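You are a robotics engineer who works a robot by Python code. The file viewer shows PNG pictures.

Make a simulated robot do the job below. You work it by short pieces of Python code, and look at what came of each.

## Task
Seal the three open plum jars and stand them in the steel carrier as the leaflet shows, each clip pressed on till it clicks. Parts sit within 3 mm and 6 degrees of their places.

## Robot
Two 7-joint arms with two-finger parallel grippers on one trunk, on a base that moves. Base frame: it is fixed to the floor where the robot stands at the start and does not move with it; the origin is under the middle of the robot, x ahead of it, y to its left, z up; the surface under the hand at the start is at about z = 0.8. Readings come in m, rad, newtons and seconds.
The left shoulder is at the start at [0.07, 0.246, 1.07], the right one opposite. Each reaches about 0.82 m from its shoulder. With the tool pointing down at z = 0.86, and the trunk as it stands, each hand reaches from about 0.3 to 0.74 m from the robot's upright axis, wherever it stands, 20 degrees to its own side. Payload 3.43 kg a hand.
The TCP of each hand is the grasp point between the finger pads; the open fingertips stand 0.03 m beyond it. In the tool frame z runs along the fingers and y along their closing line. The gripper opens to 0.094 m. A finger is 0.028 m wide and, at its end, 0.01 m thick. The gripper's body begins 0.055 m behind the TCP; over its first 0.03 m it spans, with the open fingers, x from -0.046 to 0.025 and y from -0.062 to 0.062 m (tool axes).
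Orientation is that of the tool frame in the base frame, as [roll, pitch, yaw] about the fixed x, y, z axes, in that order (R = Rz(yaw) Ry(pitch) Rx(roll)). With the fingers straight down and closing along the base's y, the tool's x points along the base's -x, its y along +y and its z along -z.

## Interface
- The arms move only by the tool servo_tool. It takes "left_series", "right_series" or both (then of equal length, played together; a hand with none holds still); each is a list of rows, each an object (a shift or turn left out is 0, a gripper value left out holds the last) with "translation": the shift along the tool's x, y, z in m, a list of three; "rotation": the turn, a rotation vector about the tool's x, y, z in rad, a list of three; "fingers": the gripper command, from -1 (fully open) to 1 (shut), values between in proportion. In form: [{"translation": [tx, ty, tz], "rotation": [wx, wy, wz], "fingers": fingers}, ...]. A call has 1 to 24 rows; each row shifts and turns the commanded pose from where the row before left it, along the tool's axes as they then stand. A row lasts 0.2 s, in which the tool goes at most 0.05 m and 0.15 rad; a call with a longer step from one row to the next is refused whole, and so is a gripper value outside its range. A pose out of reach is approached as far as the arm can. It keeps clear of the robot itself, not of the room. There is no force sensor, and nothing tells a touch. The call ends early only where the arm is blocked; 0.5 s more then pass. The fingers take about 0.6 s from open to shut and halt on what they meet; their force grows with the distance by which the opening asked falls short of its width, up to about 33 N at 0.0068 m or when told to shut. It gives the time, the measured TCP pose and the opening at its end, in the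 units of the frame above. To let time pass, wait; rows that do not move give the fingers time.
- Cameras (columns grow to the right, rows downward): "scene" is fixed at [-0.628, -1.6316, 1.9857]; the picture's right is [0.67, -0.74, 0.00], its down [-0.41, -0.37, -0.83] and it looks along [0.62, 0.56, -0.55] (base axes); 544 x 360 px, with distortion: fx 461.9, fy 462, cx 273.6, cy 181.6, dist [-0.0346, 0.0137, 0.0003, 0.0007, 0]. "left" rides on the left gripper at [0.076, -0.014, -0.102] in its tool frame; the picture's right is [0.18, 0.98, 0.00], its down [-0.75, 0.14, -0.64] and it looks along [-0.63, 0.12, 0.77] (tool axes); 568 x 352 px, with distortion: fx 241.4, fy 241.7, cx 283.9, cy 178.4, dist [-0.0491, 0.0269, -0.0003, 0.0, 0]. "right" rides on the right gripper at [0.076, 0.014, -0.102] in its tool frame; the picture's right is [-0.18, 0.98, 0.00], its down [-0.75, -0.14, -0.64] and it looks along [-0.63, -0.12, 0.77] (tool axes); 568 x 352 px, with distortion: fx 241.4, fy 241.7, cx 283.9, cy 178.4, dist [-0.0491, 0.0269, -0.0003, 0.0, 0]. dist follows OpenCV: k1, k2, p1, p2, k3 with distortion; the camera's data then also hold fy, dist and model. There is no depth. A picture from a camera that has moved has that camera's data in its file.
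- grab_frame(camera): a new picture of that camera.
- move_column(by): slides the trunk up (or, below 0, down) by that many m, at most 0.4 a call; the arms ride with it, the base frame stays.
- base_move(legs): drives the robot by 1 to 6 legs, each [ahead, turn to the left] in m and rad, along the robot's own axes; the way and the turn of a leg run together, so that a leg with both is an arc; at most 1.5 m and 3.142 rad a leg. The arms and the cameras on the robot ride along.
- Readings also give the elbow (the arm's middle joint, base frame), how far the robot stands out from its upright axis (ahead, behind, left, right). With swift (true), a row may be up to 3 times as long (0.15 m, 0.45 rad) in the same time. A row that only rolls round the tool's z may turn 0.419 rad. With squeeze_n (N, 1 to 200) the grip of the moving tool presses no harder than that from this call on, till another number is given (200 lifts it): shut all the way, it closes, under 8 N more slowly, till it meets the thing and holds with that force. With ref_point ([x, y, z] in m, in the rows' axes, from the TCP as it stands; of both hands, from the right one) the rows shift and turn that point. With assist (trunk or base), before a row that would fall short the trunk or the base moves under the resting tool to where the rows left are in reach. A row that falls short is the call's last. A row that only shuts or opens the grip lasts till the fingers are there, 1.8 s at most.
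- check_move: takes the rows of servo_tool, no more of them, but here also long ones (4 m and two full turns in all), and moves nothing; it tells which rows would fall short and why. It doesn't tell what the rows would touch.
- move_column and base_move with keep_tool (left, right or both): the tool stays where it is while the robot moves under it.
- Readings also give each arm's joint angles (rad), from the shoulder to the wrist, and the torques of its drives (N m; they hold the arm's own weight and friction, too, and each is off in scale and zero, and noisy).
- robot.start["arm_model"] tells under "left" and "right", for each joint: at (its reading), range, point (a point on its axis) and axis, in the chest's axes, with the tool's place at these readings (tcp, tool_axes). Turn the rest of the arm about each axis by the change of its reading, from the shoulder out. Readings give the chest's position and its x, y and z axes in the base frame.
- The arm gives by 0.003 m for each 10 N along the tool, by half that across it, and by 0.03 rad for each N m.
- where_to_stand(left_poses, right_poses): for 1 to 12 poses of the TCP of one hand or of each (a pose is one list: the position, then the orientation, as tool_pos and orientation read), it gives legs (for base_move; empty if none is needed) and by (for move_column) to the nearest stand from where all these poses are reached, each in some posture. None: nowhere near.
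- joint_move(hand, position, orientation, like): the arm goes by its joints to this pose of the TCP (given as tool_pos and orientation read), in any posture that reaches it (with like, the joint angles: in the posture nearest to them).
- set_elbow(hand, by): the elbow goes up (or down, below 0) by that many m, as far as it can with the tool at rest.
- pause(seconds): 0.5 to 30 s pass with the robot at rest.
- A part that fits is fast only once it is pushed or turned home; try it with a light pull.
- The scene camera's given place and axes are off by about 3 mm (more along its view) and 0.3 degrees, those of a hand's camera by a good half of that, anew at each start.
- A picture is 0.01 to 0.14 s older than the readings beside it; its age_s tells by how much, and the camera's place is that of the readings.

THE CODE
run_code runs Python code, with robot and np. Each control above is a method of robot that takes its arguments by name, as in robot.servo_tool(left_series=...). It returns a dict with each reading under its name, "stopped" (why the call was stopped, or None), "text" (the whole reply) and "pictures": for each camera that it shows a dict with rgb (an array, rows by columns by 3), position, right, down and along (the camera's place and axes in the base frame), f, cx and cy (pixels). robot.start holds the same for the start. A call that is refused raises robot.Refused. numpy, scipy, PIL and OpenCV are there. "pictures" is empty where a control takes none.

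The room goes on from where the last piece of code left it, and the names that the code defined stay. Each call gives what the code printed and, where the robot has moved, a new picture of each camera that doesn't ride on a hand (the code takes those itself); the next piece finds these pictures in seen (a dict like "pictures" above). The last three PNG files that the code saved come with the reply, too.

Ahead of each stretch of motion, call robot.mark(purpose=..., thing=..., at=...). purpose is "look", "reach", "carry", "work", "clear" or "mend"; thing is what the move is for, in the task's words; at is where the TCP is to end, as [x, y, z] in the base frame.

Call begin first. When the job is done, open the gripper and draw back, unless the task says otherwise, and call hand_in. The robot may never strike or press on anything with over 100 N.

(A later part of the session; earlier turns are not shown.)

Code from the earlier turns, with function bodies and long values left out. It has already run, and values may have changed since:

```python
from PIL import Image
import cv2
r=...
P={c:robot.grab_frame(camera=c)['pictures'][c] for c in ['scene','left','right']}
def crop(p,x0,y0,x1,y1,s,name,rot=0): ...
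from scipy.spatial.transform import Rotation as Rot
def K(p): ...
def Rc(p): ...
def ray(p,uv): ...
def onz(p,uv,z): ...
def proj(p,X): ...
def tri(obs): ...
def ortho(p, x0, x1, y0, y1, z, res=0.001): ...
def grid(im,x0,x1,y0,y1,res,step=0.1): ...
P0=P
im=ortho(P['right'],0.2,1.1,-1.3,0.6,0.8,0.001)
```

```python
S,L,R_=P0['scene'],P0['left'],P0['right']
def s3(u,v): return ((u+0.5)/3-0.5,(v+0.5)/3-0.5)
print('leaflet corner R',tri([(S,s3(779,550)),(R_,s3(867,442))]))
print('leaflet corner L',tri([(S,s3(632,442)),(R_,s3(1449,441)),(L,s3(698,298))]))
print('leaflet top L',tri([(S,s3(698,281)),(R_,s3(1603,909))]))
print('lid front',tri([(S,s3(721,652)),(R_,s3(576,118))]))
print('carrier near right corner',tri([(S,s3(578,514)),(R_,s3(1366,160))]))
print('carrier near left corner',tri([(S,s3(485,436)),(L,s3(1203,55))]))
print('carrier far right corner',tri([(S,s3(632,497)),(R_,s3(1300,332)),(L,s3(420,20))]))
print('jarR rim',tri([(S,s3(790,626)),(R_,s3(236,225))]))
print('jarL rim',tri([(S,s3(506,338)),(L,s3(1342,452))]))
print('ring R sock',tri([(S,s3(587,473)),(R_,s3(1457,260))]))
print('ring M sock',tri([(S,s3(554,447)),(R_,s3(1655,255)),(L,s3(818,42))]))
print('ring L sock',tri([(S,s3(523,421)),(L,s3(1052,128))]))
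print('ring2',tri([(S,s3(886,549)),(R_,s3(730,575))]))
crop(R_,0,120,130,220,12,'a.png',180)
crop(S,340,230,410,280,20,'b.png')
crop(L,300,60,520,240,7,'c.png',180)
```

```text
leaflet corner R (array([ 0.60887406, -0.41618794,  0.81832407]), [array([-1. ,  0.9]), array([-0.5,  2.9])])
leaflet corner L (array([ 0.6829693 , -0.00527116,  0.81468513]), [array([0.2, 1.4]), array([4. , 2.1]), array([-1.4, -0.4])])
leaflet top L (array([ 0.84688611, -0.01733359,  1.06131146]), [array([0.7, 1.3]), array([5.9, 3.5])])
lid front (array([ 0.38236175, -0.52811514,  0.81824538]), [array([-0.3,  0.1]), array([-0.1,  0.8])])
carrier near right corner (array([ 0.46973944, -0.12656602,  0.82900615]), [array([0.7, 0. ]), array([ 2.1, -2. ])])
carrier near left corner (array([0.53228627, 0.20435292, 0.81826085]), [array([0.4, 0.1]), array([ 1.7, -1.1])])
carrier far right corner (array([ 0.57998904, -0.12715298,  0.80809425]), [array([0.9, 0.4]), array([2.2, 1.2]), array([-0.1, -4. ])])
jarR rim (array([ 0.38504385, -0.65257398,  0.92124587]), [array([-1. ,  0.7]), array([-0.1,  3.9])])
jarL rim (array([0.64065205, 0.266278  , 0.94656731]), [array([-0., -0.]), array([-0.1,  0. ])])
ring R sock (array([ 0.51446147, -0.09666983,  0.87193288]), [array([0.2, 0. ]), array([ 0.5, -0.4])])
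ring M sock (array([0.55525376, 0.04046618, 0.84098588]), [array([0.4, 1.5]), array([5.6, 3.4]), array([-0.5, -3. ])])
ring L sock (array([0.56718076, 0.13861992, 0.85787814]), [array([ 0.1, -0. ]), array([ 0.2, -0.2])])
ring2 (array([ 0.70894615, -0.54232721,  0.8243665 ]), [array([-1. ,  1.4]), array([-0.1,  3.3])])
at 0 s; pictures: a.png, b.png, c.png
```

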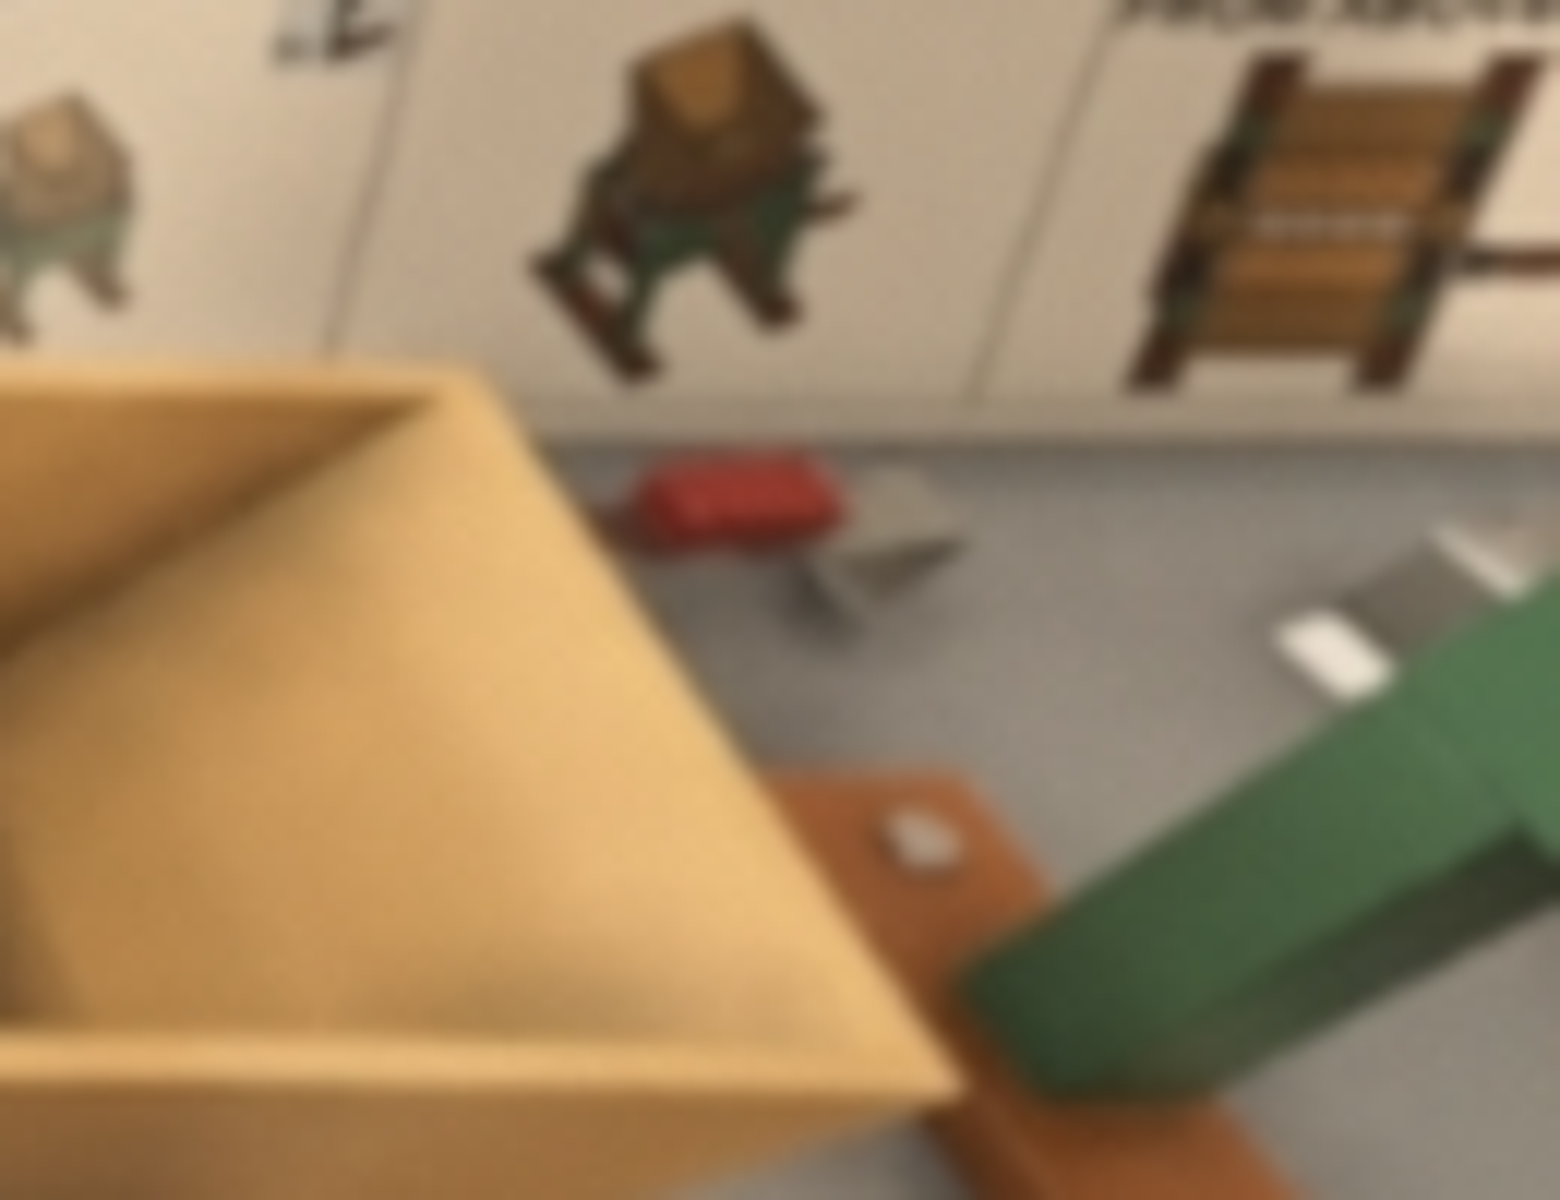

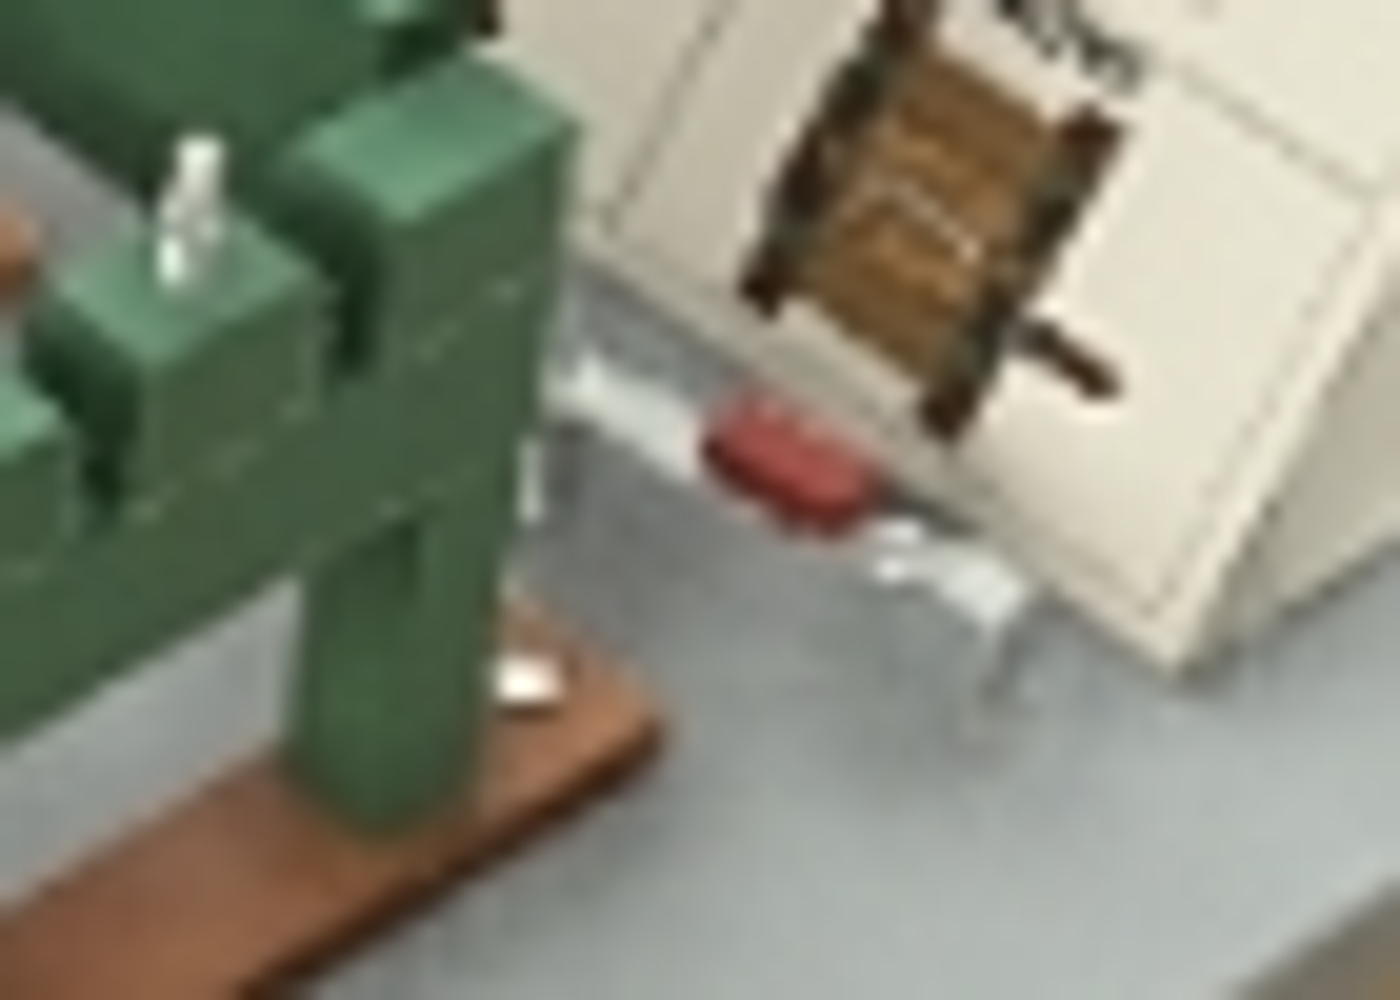

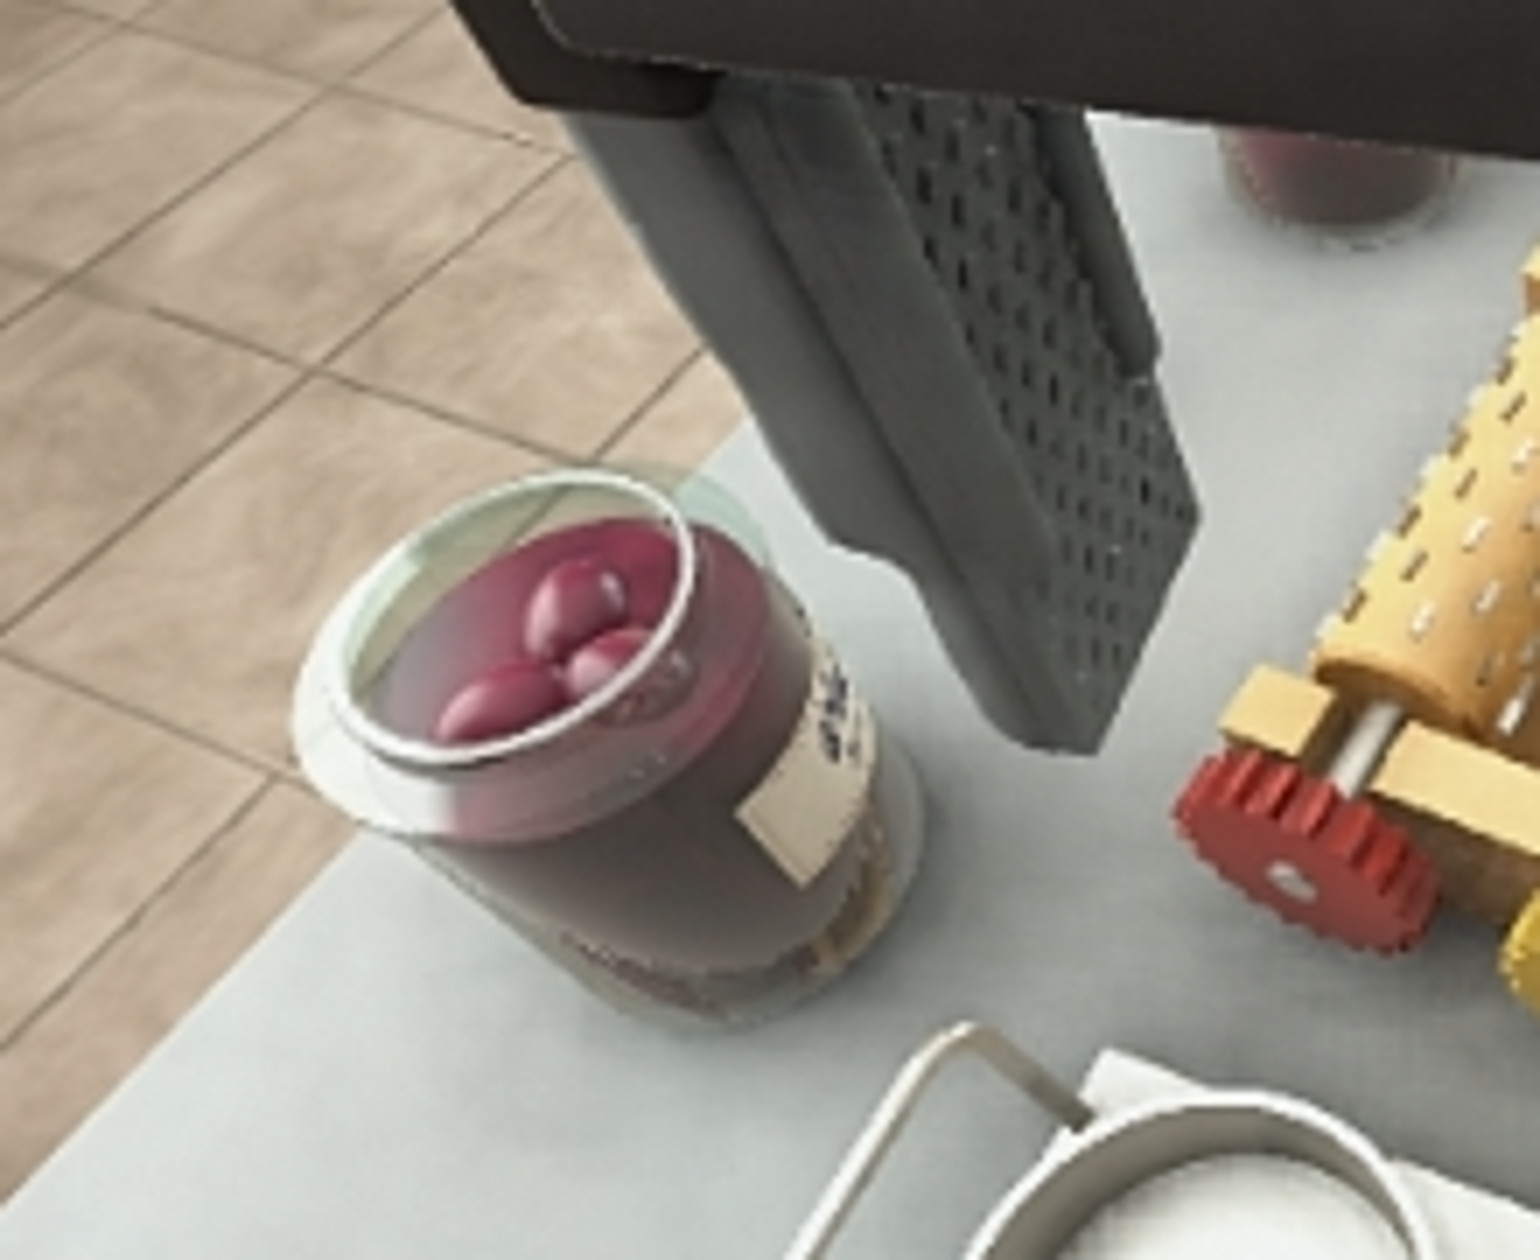

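```python
AM=robot.start['arm_model']
def fk(hand,q,full=False):
    m=AM[hand]; R=np.eye(3); t=np.zeros(3); pts=[];axs=[]
    for i in range(7):
        a=np.array(m['axis'][i]);a=a/np.linalg.norm(a);p=np.array(m['point'][i])
        pts.append(R@p+t);axs.append(R@a)
        Ri=Rot.from_rotvec(a*(q[i]-m['at'][i])).as_matrix()
        t=t+R@(p-Ri@p);R=R@Ri
    p=R@np.array(m['tcp'])+t; Rt=R@np.array(m['tool_axes']).T
    return (p,Rt,np.array(pts),np.array(axs)) if full else (p,Rt)
def ik(hand,p,R,q0,it=80,marg=0.05):
    rg=np.array(AM[hand]['range']);q=np.array(q0,float)
    for _ in range(it):
        pp,RR,pts,axs=fk(hand,q,True)
        e=np.r_[p-pp,0.3*Rot.from_matrix(R@RR.T).as_rotvec()]
        if np.linalg.norm(e)<2e-4: break
        J=np.r_[np.cross(axs,pp-pts).T,0.3*axs.T]
        w=np.ones(7)
        for k in range(2):
            Jw=J*w
            dq=w*(Jw.T@np.linalg.solve(Jw@Jw.T+1e-4*np.eye(6),e))
            hit=((q+dq<rg[:,0]+marg)&(dq<0))|((q+dq>rg[:,1]-marg)&(dq>0))
            if not hit.any():break
            w[hit]=0.05
        dq*=min(1,0.3/np.abs(dq).max())
        q=np.clip(q+dq,rg[:,0]+marg,rg[:,1]-marg)
    return q,np.linalg.norm(e)
def Rdown(camdir_deg):
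    # fingers down, tool x (camera side) pointing to this base direction
    return Rot.from_euler('xyz',[np.pi,0,np.radians(camdir_deg)]).as_matrix()
def Rz(a): return Rot.from_euler('z',a).as_matrix()
for h in ['left','right']:
    p,R,pts,ax=fk(h,AM[h]['at'],True)
    print(np.linalg.norm(pts[3]-pts[1]),np.linalg.norm(pts[5]-pts[3]))
    q=np.array(AM[h]['at']);q[3]=0.035;p,R,pts,ax=fk(h,q,True);print('max',np.linalg.norm(pts[5]-pts[1]))
def pose6(p,cd): return list(map(float,p))+[np.pi,0,float(np.radians(cd))]
Lp=[pose6([0.64,0.266,0.93],170),pose6([0.90,0.23,0.93],170),pose6([0.81,0.31,0.845],170),pose6([0.567,0.139,0.95],80),pose6([0.549,0.04,0.95],80)]
Rp=[pose6([0.385,-0.65,0.93],170),pose6([0.53,-0.06,0.95],80),pose6([0.38,-0.53,0.845],170),pose6([0.72,-0.66,0.845],170),pose6([0.61,-0.52,0.85],170),pose6([0.81,-0.56,0.85],170),pose6([0.567,0.139,0.97],260)]
for a,b in [(Lp,None),(None,Rp),(Lp,Rp),(Lp,Rp[:2])]:
    kw={}
    if a:kw['left_poses']=a
    if b:kw['right_poses']=b
    try: print(robot.where_to_stand(**kw)['text'])
    except Exception as e: print(e)
# chest outline from scene
for z in [0.85,0.9,0.95]: print(z,onz(S,s3(392,570),z),onz(S,s3(283,617),z))
print(onz(R_,s3(1640,660),0.812), onz(L,s3(988,612),0.812))
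```

```text
0.29107280876096964 0.3357870902819226
max 0.6249688393622831
0.2910478311205909 0.33584369876476766
max 0.6250021083354811
legs: [[0.0, 0.244], [0.3092, 0.0], [0.0, -0.244]]
by: 0.0
legs: [[0.0, -0.244], [0.3092, 0.0], [0.0, 0.506]]
by: 0.1
legs: None
by: None
legs: [[0.0, 0.321], [0.2372, 0.0], [0.0, -0.583]]
by: 0.0
0.85 [ 0.16978169 -0.0690329   0.85      ] [ 0.00343088 -0.05518924  0.85      ]
0.9 [ 0.13465878 -0.13782602  0.9       ] [-0.02436831 -0.12459184  0.9       ]
0.95 [ 0.09953587 -0.20661915  0.95      ] [-0.05216751 -0.19399445  0.95      ]
[0.96188672 0.23729464 0.812     ] [0.88240861 0.21732972 0.812     ]
at 0 s; pictures: scene
```

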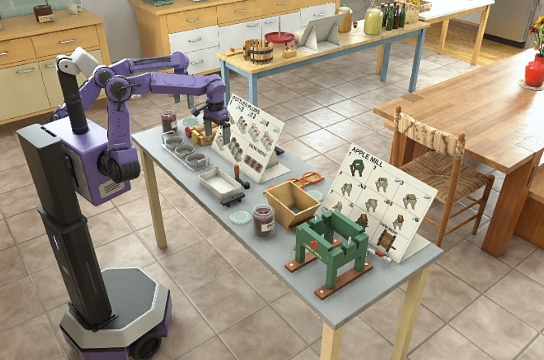

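```python
from scipy.optimize import least_squares
from scipy.ndimage import map_coordinates, gaussian_filter
def circ(c,r,n=90,a0=0,a1=360):
    a=np.radians(np.linspace(a0,a1,n,endpoint=False))
    return np.c_[c[0]+r*np.cos(a),c[1]+r*np.sin(a),np.full(n,c[2])]
def show(p,box,s,name,curves=(),pts=(),rot=0,ticks=True,gain=None):
    x0,y0,x1,y1=box
    rgb=p['rgb']
    M=np.array([[s,0,-(x0)*s+(s-1)/2],[0,s,-(y0)*s+(s-1)/2]],float)
    im=cv2.warpAffine(rgb,M,(int((x1-x0)*s),int((y1-y0)*s)),flags=cv2.INTER_CUBIC)
    if gain is not None:
        lo,hi=gain; im=np.clip((im.astype(float)-lo)*255/(hi-lo),0,255).astype(np.uint8)
    cols=[(255,0,0),(0,200,0),(0,80,255),(255,200,0),(255,0,255),(0,255,255)]
    for i,cv in enumerate(curves):
        uv=proj(p,cv).reshape(-1,2)
        for u,v in uv:
            if abs(u)<5000 and abs(v)<5000: cv2.circle(im,(int(round(u*s+M[0,2])),int(round(v*s+M[1,2]))),2,cols[i%6],-1)
    for u,v in pts: cv2.circle(im,(int(round(u*s+M[0,2])),int(round(v*s+M[1,2]))),2,(0,255,255),-1)
    if ticks:
        st=10 if s>=5 else 20
        for u in range(int(np.ceil(x0/st))*st,x1,st):
            c=int(round(u*s+M[0,2]));cv2.line(im,(c,0),(c,8),(255,255,0),1);cv2.putText(im,str(u),(c-12,20),0,0.4,(255,255,0),1)
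        for v in range(int(np.ceil(y0/st))*st,y1,st):
            c=int(round(v*s+M[1,2]));cv2.line(im,(0,c),(8,c),(255,255,0),1);cv2.putText(im,str(v),(10,c+4),0,0.4,(255,255,0),1)
    I=Image.fromarray(im)
    if rot: I=I.rotate(rot,expand=True)
    if name: I.save(name)
    return np.array(I)
def edges(p,X,mode='ridge',w=3.0,sig=0.6,ch=None,minq=0):
    # X: closed or open 3D curve samples; search along the image normal. outward = away from the centroid
    g=p['rgb'].astype(float)
    g=g.mean(2) if ch is None else g@np.array(ch,float)
    g=gaussian_filter(g,sig)
    uv=proj(p,X); t=np.gradient(uv,axis=0); n=np.c_[t[:,1],-t[:,0]];n/=np.linalg.norm(n,axis=1,keepdims=True)+1e-9
    if np.sum((uv-uv.mean(0))*n)<0:n=-n
    s=np.arange(-w-1,w+1.01,0.1);out=[];idx=[];Q=[]
    for i in range(len(uv)):
        pp=uv[i]+s[:,None]*n[i]
        if pp[:,0].min()<1 or pp[:,1].min()<1 or pp[:,0].max()>g.shape[1]-2 or pp[:,1].max()>g.shape[0]-2: continue
        f=map_coordinates(g,[pp[:,1],pp[:,0]],order=3,prefilter=False)
        d=np.gradient(f,s)
        sc={'ridge':-np.gradient(d,s),'valley':np.gradient(d,s),'up':d,'down':-d,'abs':np.abs(d)}[mode]
        k=10+np.argmax(sc[10:-10])
        if k in(10,len(s)-11) or sc[k]<minq:continue
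        out.append(pp[k]);idx.append(i);Q.append(sc[k])
    return np.array(out).reshape(-1,2),np.array(Q)
def fitcirc(obs,c,r,fix=(),fs=0.0006):
    # obs: list of (pic, uv); residual: radial distance in the circle's plane
    x0=np.array([c[0],c[1],c[2],r],float);free=[i for i in range(4) if 'xyzr'[i] not in fix]
    def res(v):
        x=x0.copy();x[free]=v
        return np.concatenate([np.linalg.norm(onz(p,uv,x[2]).reshape(-1,3)[:,:2]-x[:2],axis=1)-x[3] for p,uv in obs if len(uv)])
    o=least_squares(res,x0[free],loss='cauchy',f_scale=fs,x_scale=0.001);x=x0.copy();x[free]=o.x
    return x,np.median(np.abs(o.fun))
def trace(pics,c,r,mode='ridge',fix=(),ws=(4,2.5,1.5),arc=(0,360),n=120,**kw):
    x=np.array([*c,r],float)
    for w in ws:
        obs=[]
        for k,p in enumerate(pics):
            a=arc[k] if isinstance(arc,list) else arc
            obs.append((p,edges(p,circ(x[:3],x[3],n,*a),mode,w,**kw)[0]))
        x,e=fitcirc(obs,x[:3],x[3],fix)
    return x,e,obs
show(L,(130,0,430,100),5.5,'a.png',[circ([0.567,0.139,0.858],0.048),circ([0.549,0.041,0.858],0.048),circ([0.53,-0.057,0.858],0.048)])
show(L,(370,80,490,190),12,'b.png',[circ([0.6406,0.2663,0.9466],0.033),circ([0.6406,0.2663,0.812],0.043)])
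show(R_,(30,0,240,120),8,'c.png',[circ([0.385,-0.6526,0.9466],0.033),circ([0.385,-0.6526,0.812],0.043)])
```

```text
at 0 s; pictures: a.png, b.png, c.png
```

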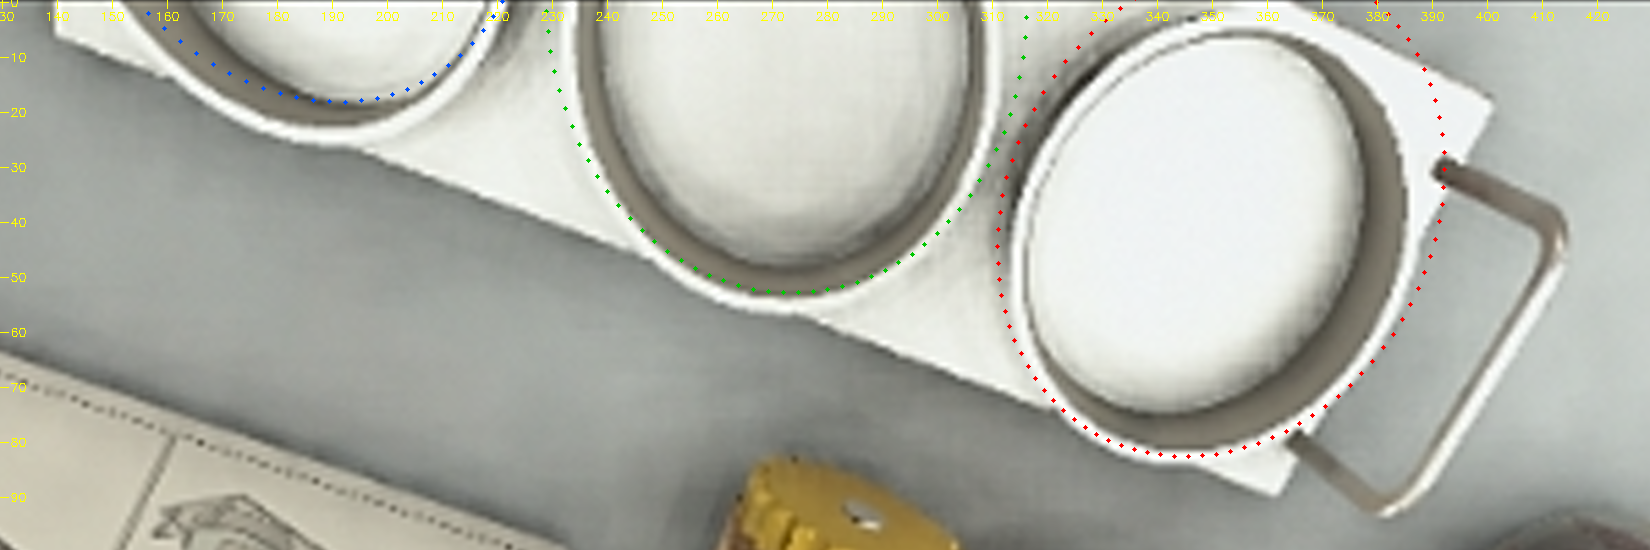

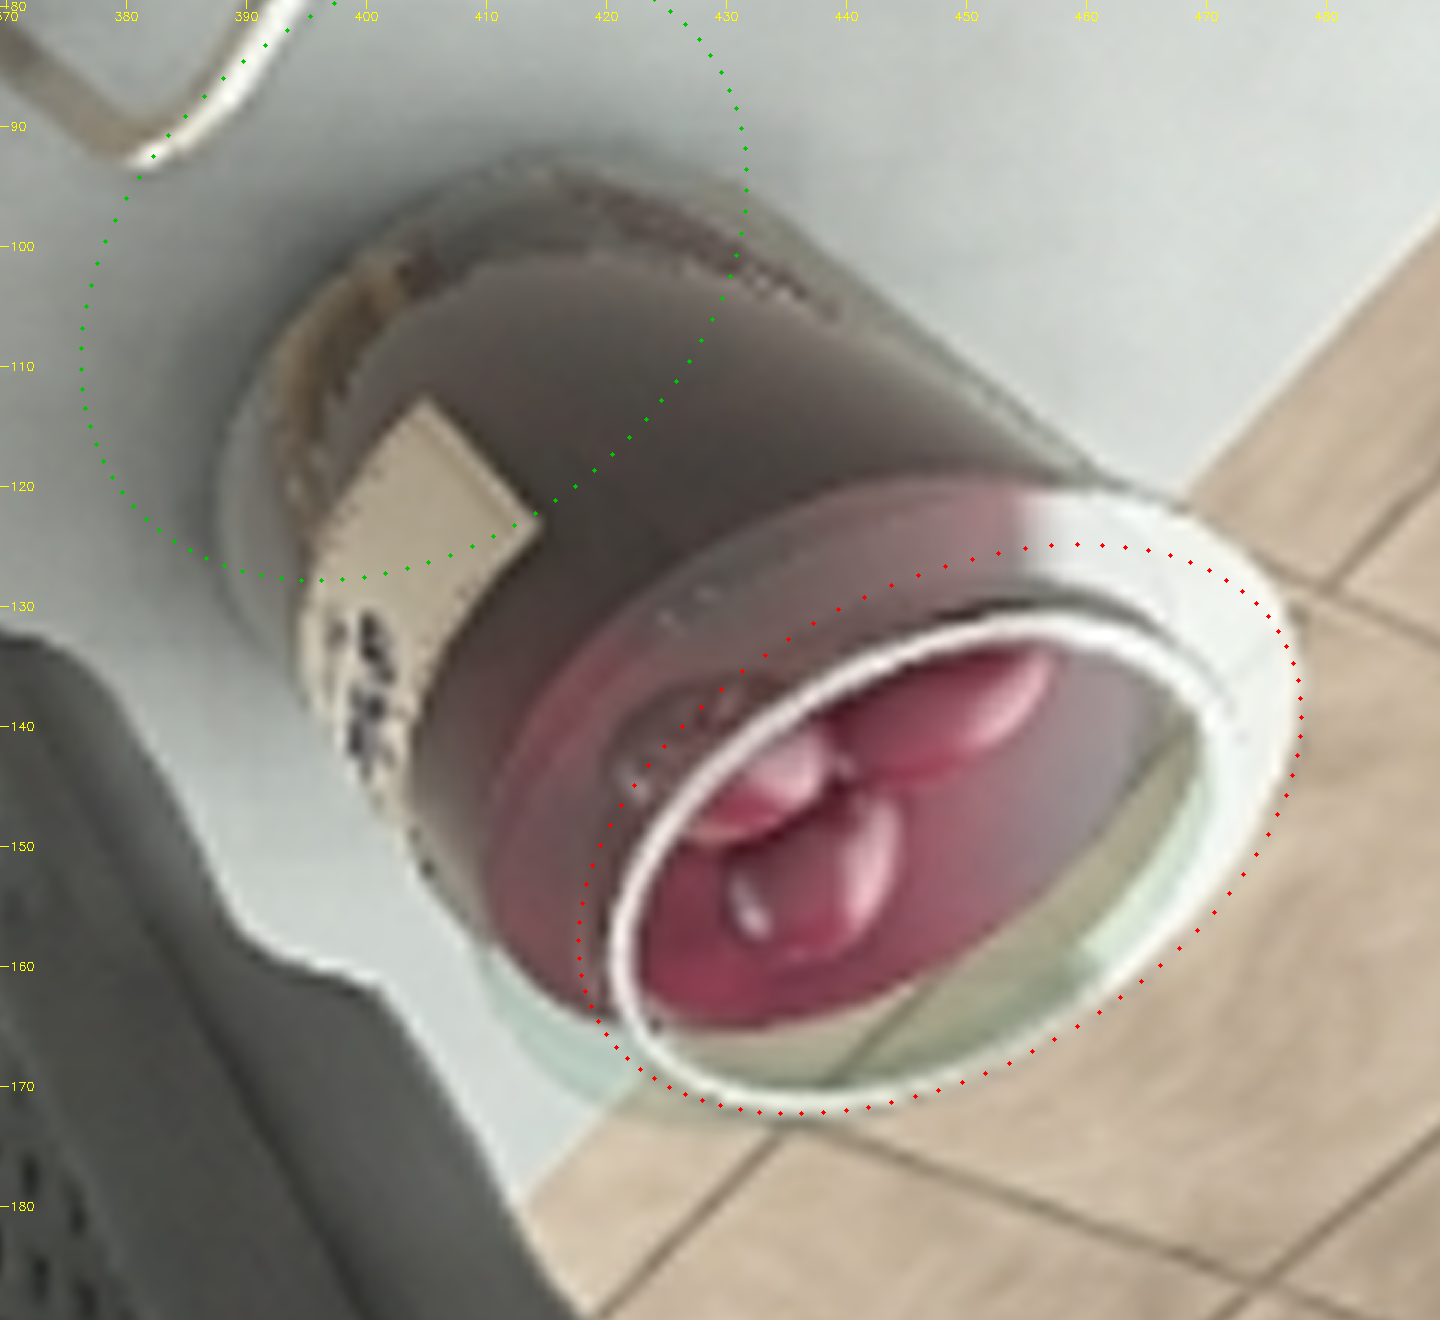

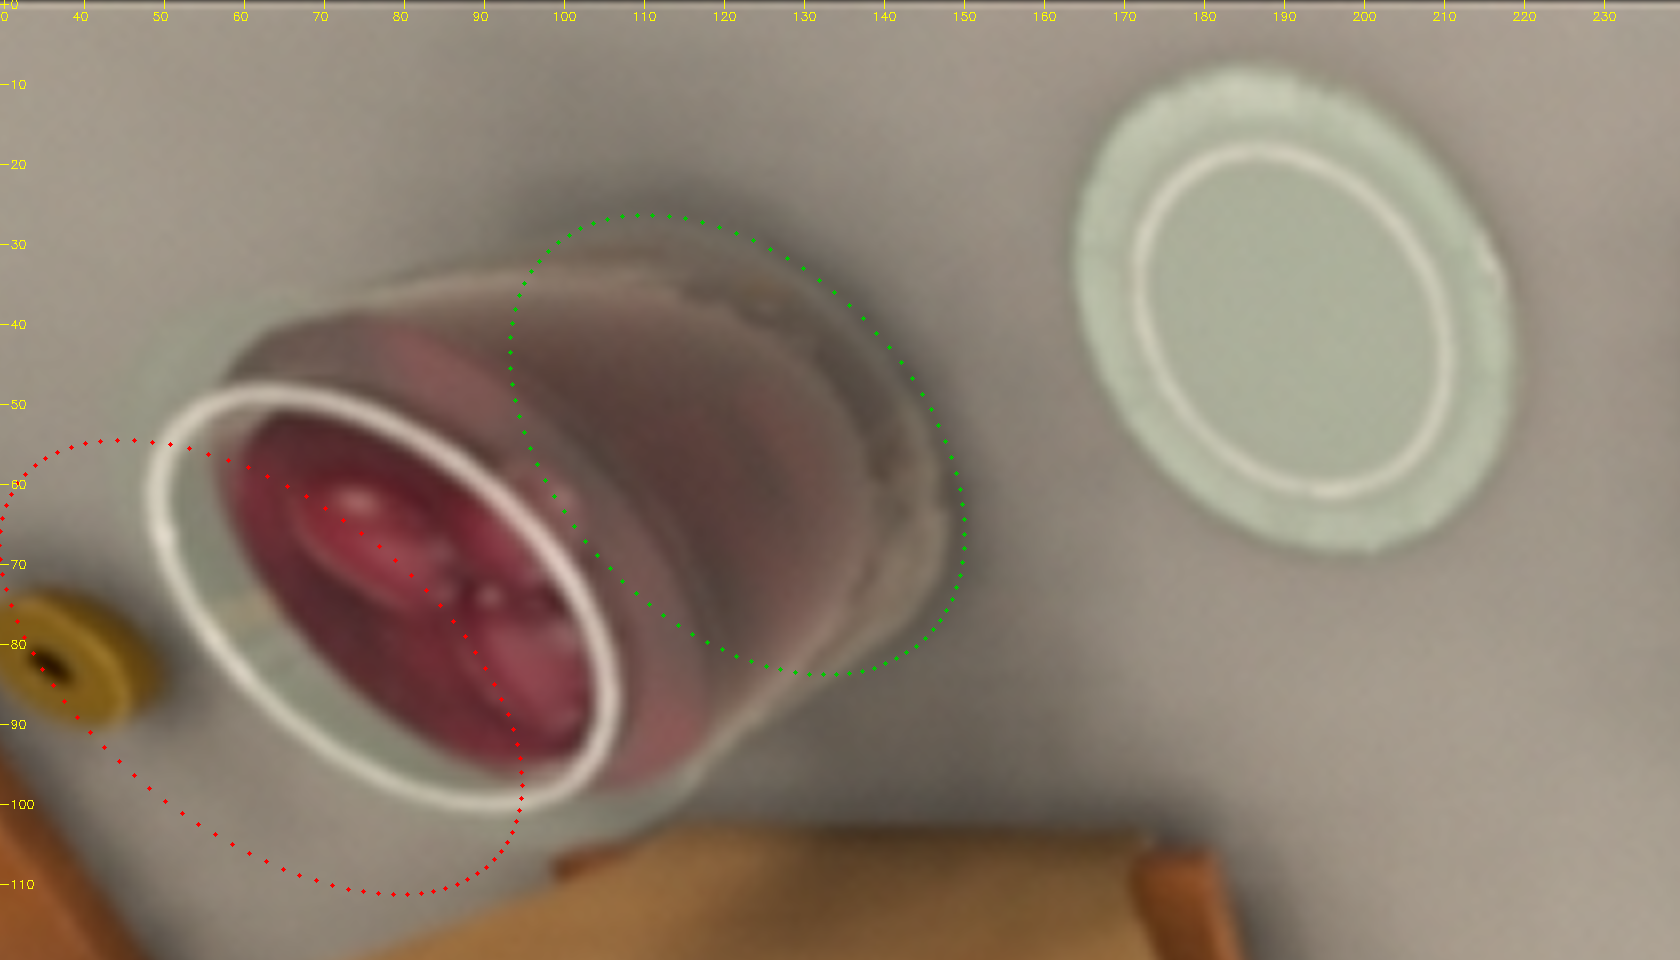

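```python
np.set_printoptions(precision=4,suppress=True,linewidth=150)
def initc(p,uvs,z):
    X=onz(p,uvs,z)[:,:2];A=np.c_[2*X,np.ones(len(X))];s=np.linalg.lstsq(A,(X**2).sum(1),rcond=None)[0]
    return np.array([s[0],s[1],z]),np.sqrt(s[2]+s[0]**2+s[1]**2)
for z in [0.91,0.92]:
    c,r=initc(L,[(421,160),(436,171.5),(457,131.5),(471,143),(434,139)],z); print('A',trace([L],c,r,fix='z',ws=(2,1.5))[:2])
    c,r=initc(R_,[(49,61),(63,48.7),(105.6,86),(92,100),(88,58)],z); print('C',trace([R_],c,r,fix='z',ws=(2,1.5))[:2])
for z in [0.80,0.81]:
    print('A base',initc(L,[(387.5,121),(391,108),(400,97.5),(416,91.5),(428,93.5)],z))
    print('C base',initc(R_,[(148,64),(143,47),(130,34.5),(114,30),(141,78)],z))
for z in [0.83,0.84,0.85]:
    c1,r1=initc(L,[(316,48),(355,5.5),(385.3,38),(344,81),(330,14)],z)
    c2,r2=initc(L,[(236.5,8),(272,53.5),(308.5,8),(248,40),(298,39)],z)
    c3,r3=initc(L,[(155,2),(190,22.8),(217.5,3),(170,16),(207,17)],z)
    c4,r4=initc(R_,[s3(1362,300),s3(1410,348),s3(1552,215),s3(1495,176),s3(1400,205),s3(1505,305)],z)
    c5,r5=initc(R_,[s3(1548,305),s3(1590,342),s3(1700,170),s3(1600,215),s3(1680,310)],z)
    print(z,c1,r1,c2,r2,c3,r3,'| R',c4,r4,c5,r5)
```

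```text
A (array([0.6627, 0.3012, 0.91  , 0.0325]), np.float64(0.00028624623881445127))
C (array([ 0.3842, -0.6598,  0.91  ,  0.0322]), np.float64(0.00013878275525569528))
A (array([0.6577, 0.2919, 0.92  , 0.0313]), np.float64(0.00028104165575945986))
C (array([ 0.3828, -0.6511,  0.92  ,  0.0313]), np.float64(0.00013449874242926936))
A base (array([0.6584, 0.2945, 0.8   ]), np.float64(0.03892356050494223))
C base (array([ 0.3855, -0.6559,  0.8   ]), np.float64(0.03806615215101658))
A base (array([0.6549, 0.2881, 0.81  ]), np.float64(0.03790355105776667))
C base (array([ 0.3844, -0.6494,  0.81  ]), np.float64(0.037193075266813404))
0.83 [0.5754 0.1471 0.83  ] 0.045213077111074994 [0.5594 0.0413 0.83  ] 0.04365325893041272 [ 0.5434 -0.0658  0.83  ] 0.04418352033938021 | R [ 0.5377 -0.0689  0.83  ] 0.04920690229995052 [0.5561 0.0384 0.83  ] 0.04728325442025933
0.84 [0.574  0.1443 0.84  ] 0.04392715341621859 [0.5584 0.0416 0.84  ] 0.042411698665040215 [ 0.5429 -0.0625  0.84  ] 0.04292687869151912 | R [ 0.5327 -0.0764  0.84  ] 0.04799490963246675 [0.5507 0.0282 0.84  ] 0.04611864224242014
0.85 [0.5725 0.1415 0.85  ] 0.042641229721366726 [0.5574 0.0418 0.85  ] 0.041170138399671416 [ 0.5423 -0.0592  0.85  ] 0.041670237043634865 | R [ 0.5278 -0.0839  0.85  ] 0.046782916964980506 [0.5454 0.0181 0.85  ] 0.04495403006458367
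at 0 s; pictures: none, as the robot has not moved
```

```python
def unwrap(p,c,r,z0=0.80,z1=0.93,a0=-270,a1=90,px=4):
    a=np.radians(np.arange(a0,a1,1/px)); res=r*np.radians(1/px)
    z=np.arange(z1,z0,-res)
    A,Z=np.meshgrid(a,z)
    X=np.c_[c[0]+r*np.cos(A.ravel()),c[1]+r*np.sin(A.ravel()),Z.ravel()]
    uv=proj(p,X).reshape(A.shape+(2,)).astype(np.float32)
    im=cv2.remap(p['rgb'],uv[...,0],uv[...,1],cv2.INTER_CUBIC)
    vis=(np.cos(A)*(p['position'][0]-X[:,0].reshape(A.shape))+np.sin(A)*(p['position'][1]-X[:,1].reshape(A.shape)))>0
    im[~vis]=0
    for d in range(int(a0),int(a1),10):
        cc=int((d-a0)*px);cv2.line(im,(cc,0),(cc,14),(255,255,0),1)
        if d%20==0: cv2.putText(im,str(d),(cc-14,28),0,0.45,(255,255,0),1)
    for zz in np.arange(np.ceil(z0*100)/100,z1,0.01):
        rr=int((z1-zz)/res);cv2.line(im,(0,rr),(10,rr),(255,255,0),1);cv2.putText(im,f'{zz:.2f}',(12,rr+4),0,0.45,(255,255,0),1)
    return im
Image.fromarray(unwrap(L,[0.6577,0.2919],0.0395)).save('a.png')
cs=onz(S,s3(790,626),0.92);print(cs)
Image.fromarray(unwrap(S,cs,0.0395)).save('b.png')
cs2=onz(S,s3(506,339),0.92);print(cs2)
Image.fromarray(unwrap(S,cs2,0.0395)).save('c.png')
```

```text
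[ 0.3922 -0.6513  0.92  ]
[0.6706 0.3113 0.92  ]
at 0 s; pictures: a.png, b.png, c.png
```

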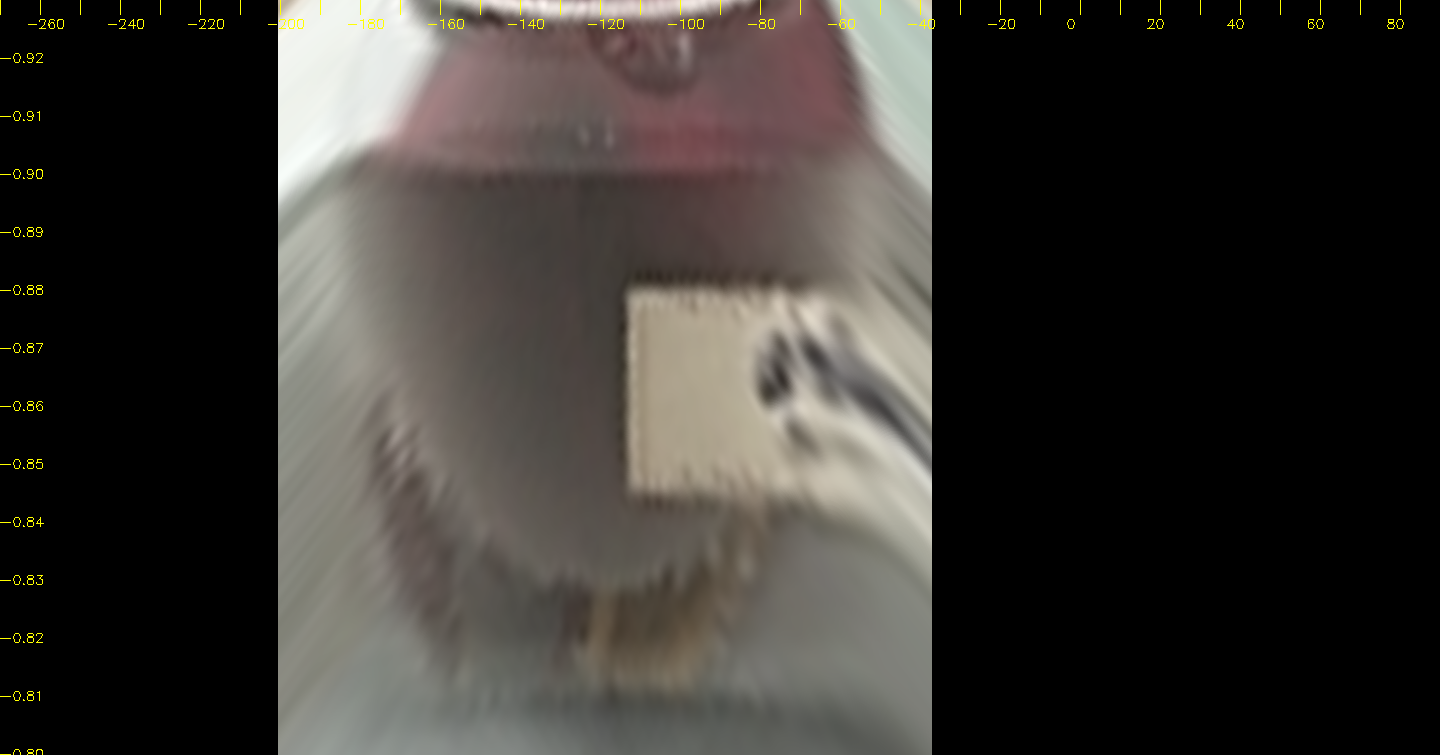

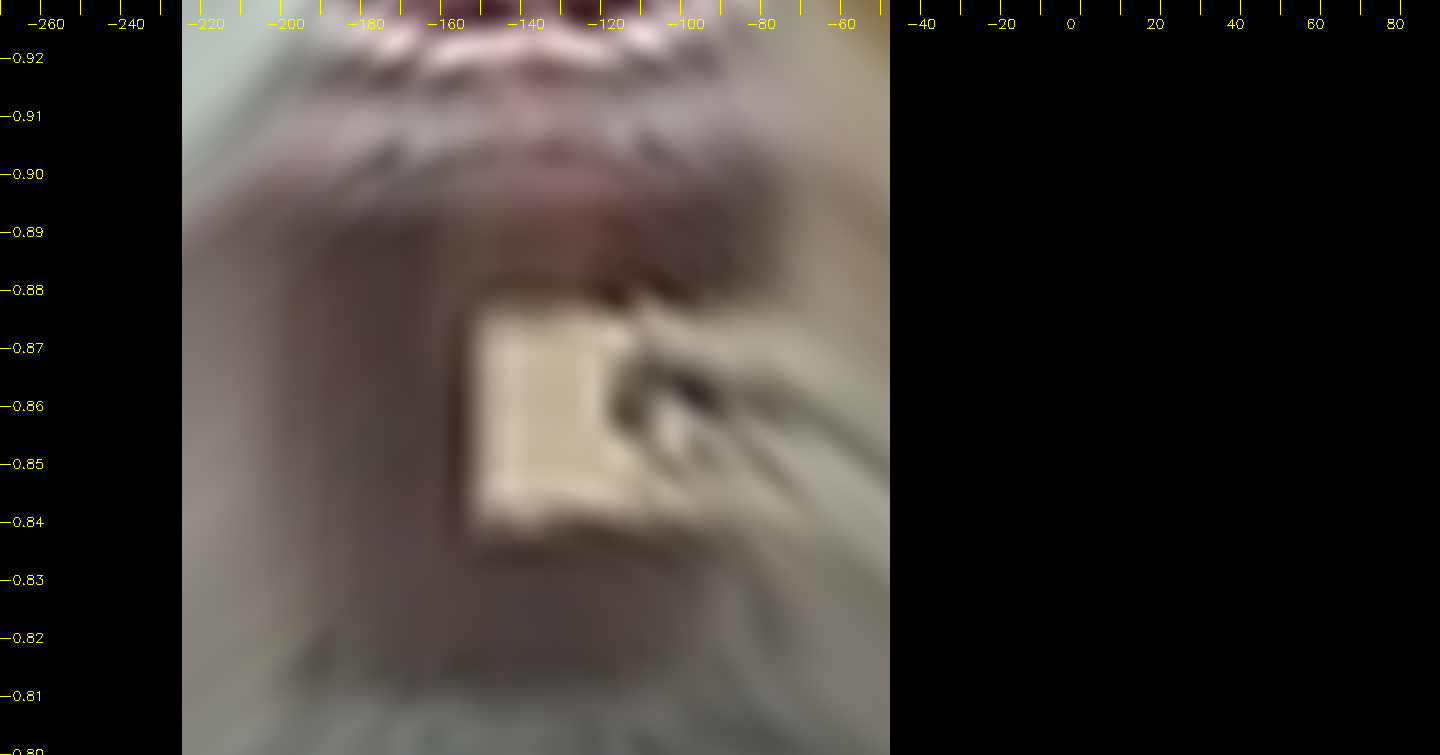

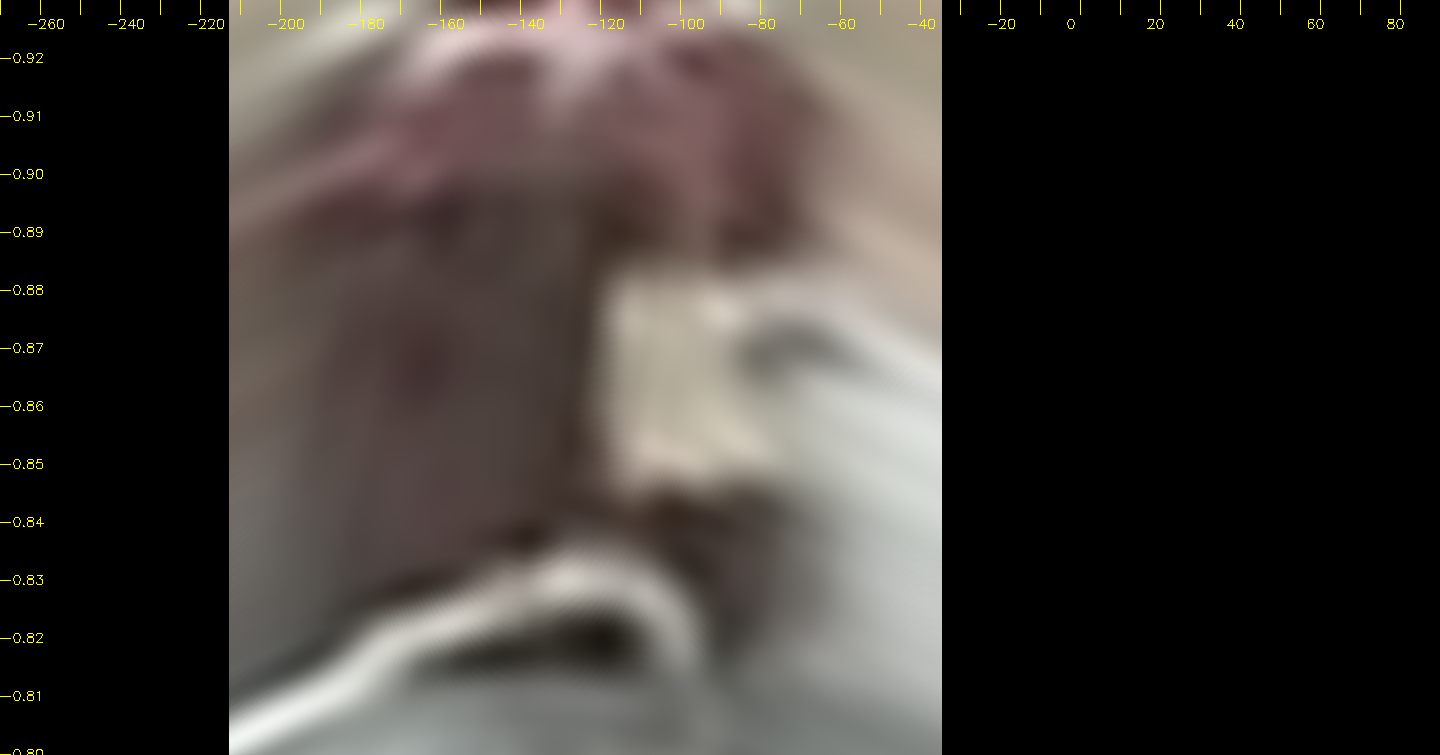

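```python
from scipy.spatial.transform import Slerp
CMD={}
for h in ['left','right']:
    p,R=fk(h,AM[h]['at']); CMD[h]=(p+np.array([0,0,1.07]),Rdown(180))
LAST=dict(robot.start); LOG=[]; PICS=[]
def reading(r,h): return np.array(r[h+'_tool_pos']),Rot.from_euler('xyz',r[h+'_orientation']).as_matrix()
def fkbase(r,h):
    p,R=fk(h,r[h+'_joint angles']);A=np.array(r['chest axes']).T
    return np.array(r['chest position'])+A@p,A@R
def dense(start,wps,blend=0.04):
    Ps=[start[0]]+[np.array(w[0],float) for w in wps]; Rs=[start[1]]+[w[1] for w in wps]
    n=len(Ps);T=[]
    seg=[np.linalg.norm(Ps[i+1]-Ps[i]) for i in range(n-1)]
    def at(t):
        i=min(int(t),n-2);f=t-i
        rv=Rot.from_matrix(Rs[i].T@Rs[i+1]).as_rotvec()
        return Ps[i]+(Ps[i+1]-Ps[i])*f, Rs[i]@Rot.from_rotvec(rv*f).as_matrix()
    out=[]
    ba=[0]*n;bb=[0]*n
    for i in range(1,n-1):
        b=wps[i-1][2] if len(wps[i-1])>2 else blend
        ba[i]=min(0.5,b/max(seg[i-1],1e-6));bb[i]=min(0.5,b/max(seg[i],1e-6))
    for i in range(n-1):
        for t in np.linspace(i+bb[i],i+1-ba[i+1],40): out.append(at(t))
        if i<n-2 and (ba[i+1]>0):
            A=at(i+1-ba[i+1]);B=(Ps[i+1],Rs[i+1]);C=at(i+1+bb[i+1])
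            ra=Rot.from_matrix(B[1].T@A[1]).as_rotvec();rc=Rot.from_matrix(B[1].T@C[1]).as_rotvec()
            for f in np.linspace(0,1,20)[1:-1]:
                out.append(((1-f)**2*A[0]+2*f*(1-f)*B[0]+f*f*C[0],B[1]@Rot.from_rotvec((1-f)**2*ra+f*f*rc).as_matrix()))
    return out
def cost(D,v,w):
    c=[0]
    for a,b in zip(D[:-1],D[1:]):
        c.append(c[-1]+max(np.linalg.norm(b[0]-a[0])/v,Rot.from_matrix(a[1].T@b[1]).magnitude()/w)+1e-9)
    return np.array(c)
def profile(N):
    wts=np.array([min(1,(i+1)/2.5,(N-i)/3.0) for i in range(N)]);return wts
def nrows(c):
    N=1
    while profile(N).sum()<c: N+=1
    return N
def sample(D,c,N):
    s=np.cumsum(profile(N));s=s/s[-1]*c[-1];out=[]
    for x in s:
        i=min(max(np.searchsorted(c,x)-1,0),len(D)-2);f=(x-c[i])/(c[i+1]-c[i])
        rv=Rot.from_matrix(D[i][1].T@D[i+1][1]).as_rotvec()
        out.append((D[i][0]+(D[i+1][0]-D[i][0])*f,D[i][1]@Rot.from_rotvec(rv*f).as_matrix()))
    return out
def torows(start,poses,fing=None):
    rows=[];p,R=start
    for k,(q,Q) in enumerate(poses):
        row={'translation':[float(x) for x in R.T@(q-p)],'rotation':[float(x) for x in Rot.from_matrix(R.T@Q).as_rotvec()]}
        if fing is not None and fing[k] is not None: row['fingers']=float(fing[k])
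        rows.append(row);p,R=q,Q
    return rows
def plan(v=0.045,w=0.14,fingers={},N=None,**hands):
    DD={h:dense(CMD[h],wps) for h,wps in hands.items()};cc={h:cost(D,v,w) for h,D in DD.items()}
    N=max([nrows(c[-1]) for c in cc.values()]+[N or 1])
    poses={h:sample(DD[h],cc[h],N) for h in hands};rows={}
    for h in hands:
        f=None
        if h in fingers:
            val,frac=fingers[h] if isinstance(fingers[h],tuple) else (fingers[h],0)
            f=[val if k>=frac*N else None for k in range(N)]
        rows[h]=torows(CMD[h],poses[h],f)
    return rows,poses
def chk(**kw):
    rows,poses=plan(**kw)
    r=robot.check_move(**{h+'_series':rows[h][:24] for h in rows});print(len(list(rows.values())[0]),'rows:',r['text'])
def report(r,hands=('left','right')):
    for h in hands:
        p,R=reading(r,h);pf,Rf=fkbase(r,h)
        print(h,'t',r['time_s'],'pos',p,'err mm',np.round((p-CMD[h][0])*1e3,1),'fk',np.round((pf-CMD[h][0])*1e3,1),'rot',np.round(Rot.from_matrix(R@CMD[h][1].T).as_rotvec(),3),'open',r[h+'_opening'],'q',r[h+'_joint angles'])
    if r['stopped']:print('STOPPED',r['stopped'])
def run(rows,poses,**kw):
    global LAST
    N=len(list(rows.values())[0])
    for k in range(0,N,24):
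        r=robot.servo_tool(**{h+'_series':rows[h][k:k+24] for h in rows},**kw)
        LAST=r
        for h in rows: CMD[h]=poses[h][min(k+24,N)-1]
        LOG.append((dict(CMD),{k:v for k,v in r.items() if k!='pictures'}))
        if r['stopped']:break
    report(r,list(rows));return r
def go(kw={},**k): return run(*plan(**k),**kw)
def snap(c,name=None,s=3):
    r=robot.grab_frame(camera=c);p=r['pictures'][c];p['cam']=c
    if c!='scene':
        p['cmd']=CMD[c];p['read']=reading(LAST,c);p['fk']=fkbase(LAST,c);p['open']=LAST[c+'_opening']
    PICS.append(p);p['id']=len(PICS)-1
    if name: show(p,(0,0,p['rgb'].shape[1],p['rgb'].shape[0]),s,name)
    print('pic',p['id'],c)
    return p
L=snap('left');R_=snap('right');S=snap('scene')
JA=np.array([0.658,0.292]);JC=np.array([0.383,-0.651])
chk(left=[([0.60,0.20,1.05],Rdown(195)),([*JA,0.99],Rdown(207)),([*JA,0.89],Rdown(207))],right=[([0.39,-0.57,1.10],Rdown(172)),([*JC,0.99],Rdown(170)),([*JC,0.89],Rdown(170))])
robot.mark(purpose='reach',thing='plum jars',at=[*JA,0.89])
r=go(left=[([0.61,0.19,1.06],Rdown(194))],right=[([0.40,-0.57,1.11],Rdown(172))])
L1=snap('left','a.png');R1=snap('right','b.png')
print(r['text'])
```

```text
pic 0 left
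pic 1 right
pic 2 scene
12 rows: every row is in reach
left t 1.8 pos [0.6102 0.1891 1.0598] err mm [ 0.2 -0.9 -0.2] fk [-0.6  1.1  0.7] rot [0.001 0.004 0.001] open 0.094 q [2.423, 0.058, 0.286, 1.025, 0.295, -1.723, 0.986]
right t 1.8 pos [ 0.399  -0.569   1.1107] err mm [-1.   1.   0.7] fk [-1.8  1.5  1.1] rot [ 0.003 -0.001  0.005] open 0.0942 q [2.712, 0.089, -0.963, 1.403, 0.827, -1.705, -0.325]
pic 3 left
pic 4 right
time_s: 1.8
left_tool_pos: [0.6102, 0.1891, 1.0598]
left_orientation: [3.14, -0.004, -2.896]
left_opening: 0.094
left_joint angles: [2.423, 0.058, 0.286, 1.025, 0.295, -1.723, 0.986]
left_joint torques: [22.02, 0.22, 0.23, -10.07, 0.12, 0.01, -0.01]
left_elbow: [0.2829, 0.2562, 1.2651]
right_tool_pos: [0.399, -0.569, 1.1107]
right_orientation: [3.138, 0.001, 3.007]
right_opening: 0.0942
right_joint angles: [2.712, 0.089, -0.963, 1.403, 0.827, -1.705, -0.325]
right_joint torques: [6.87, -7.95, -1.25, -5.35, -0.09, 0.01, -0.1]
right_elbow: [0.2061, -0.2967, 1.3216]
left joints allow a turn about the tool's z of: [5.061, -2.269]
right joints allow a turn about the tool's z of: [3.491, -2.967]
trunk travel left (down, up): [-0.65, 0.19]
robot x, y, heading: [0.0004, -0.0022, -0.002]
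stands out: [0.671, 0.272, 0.316, 0.633]
chest position: [-0.001, 0.0007, 1.0695]
chest axes: [[1.0, 0.0, -0.0002], [0.0, 1.0, 0.0], [0.0002, 0.0, 1.0]]
at 2 s; pictures: scene, a.png, b.png
```

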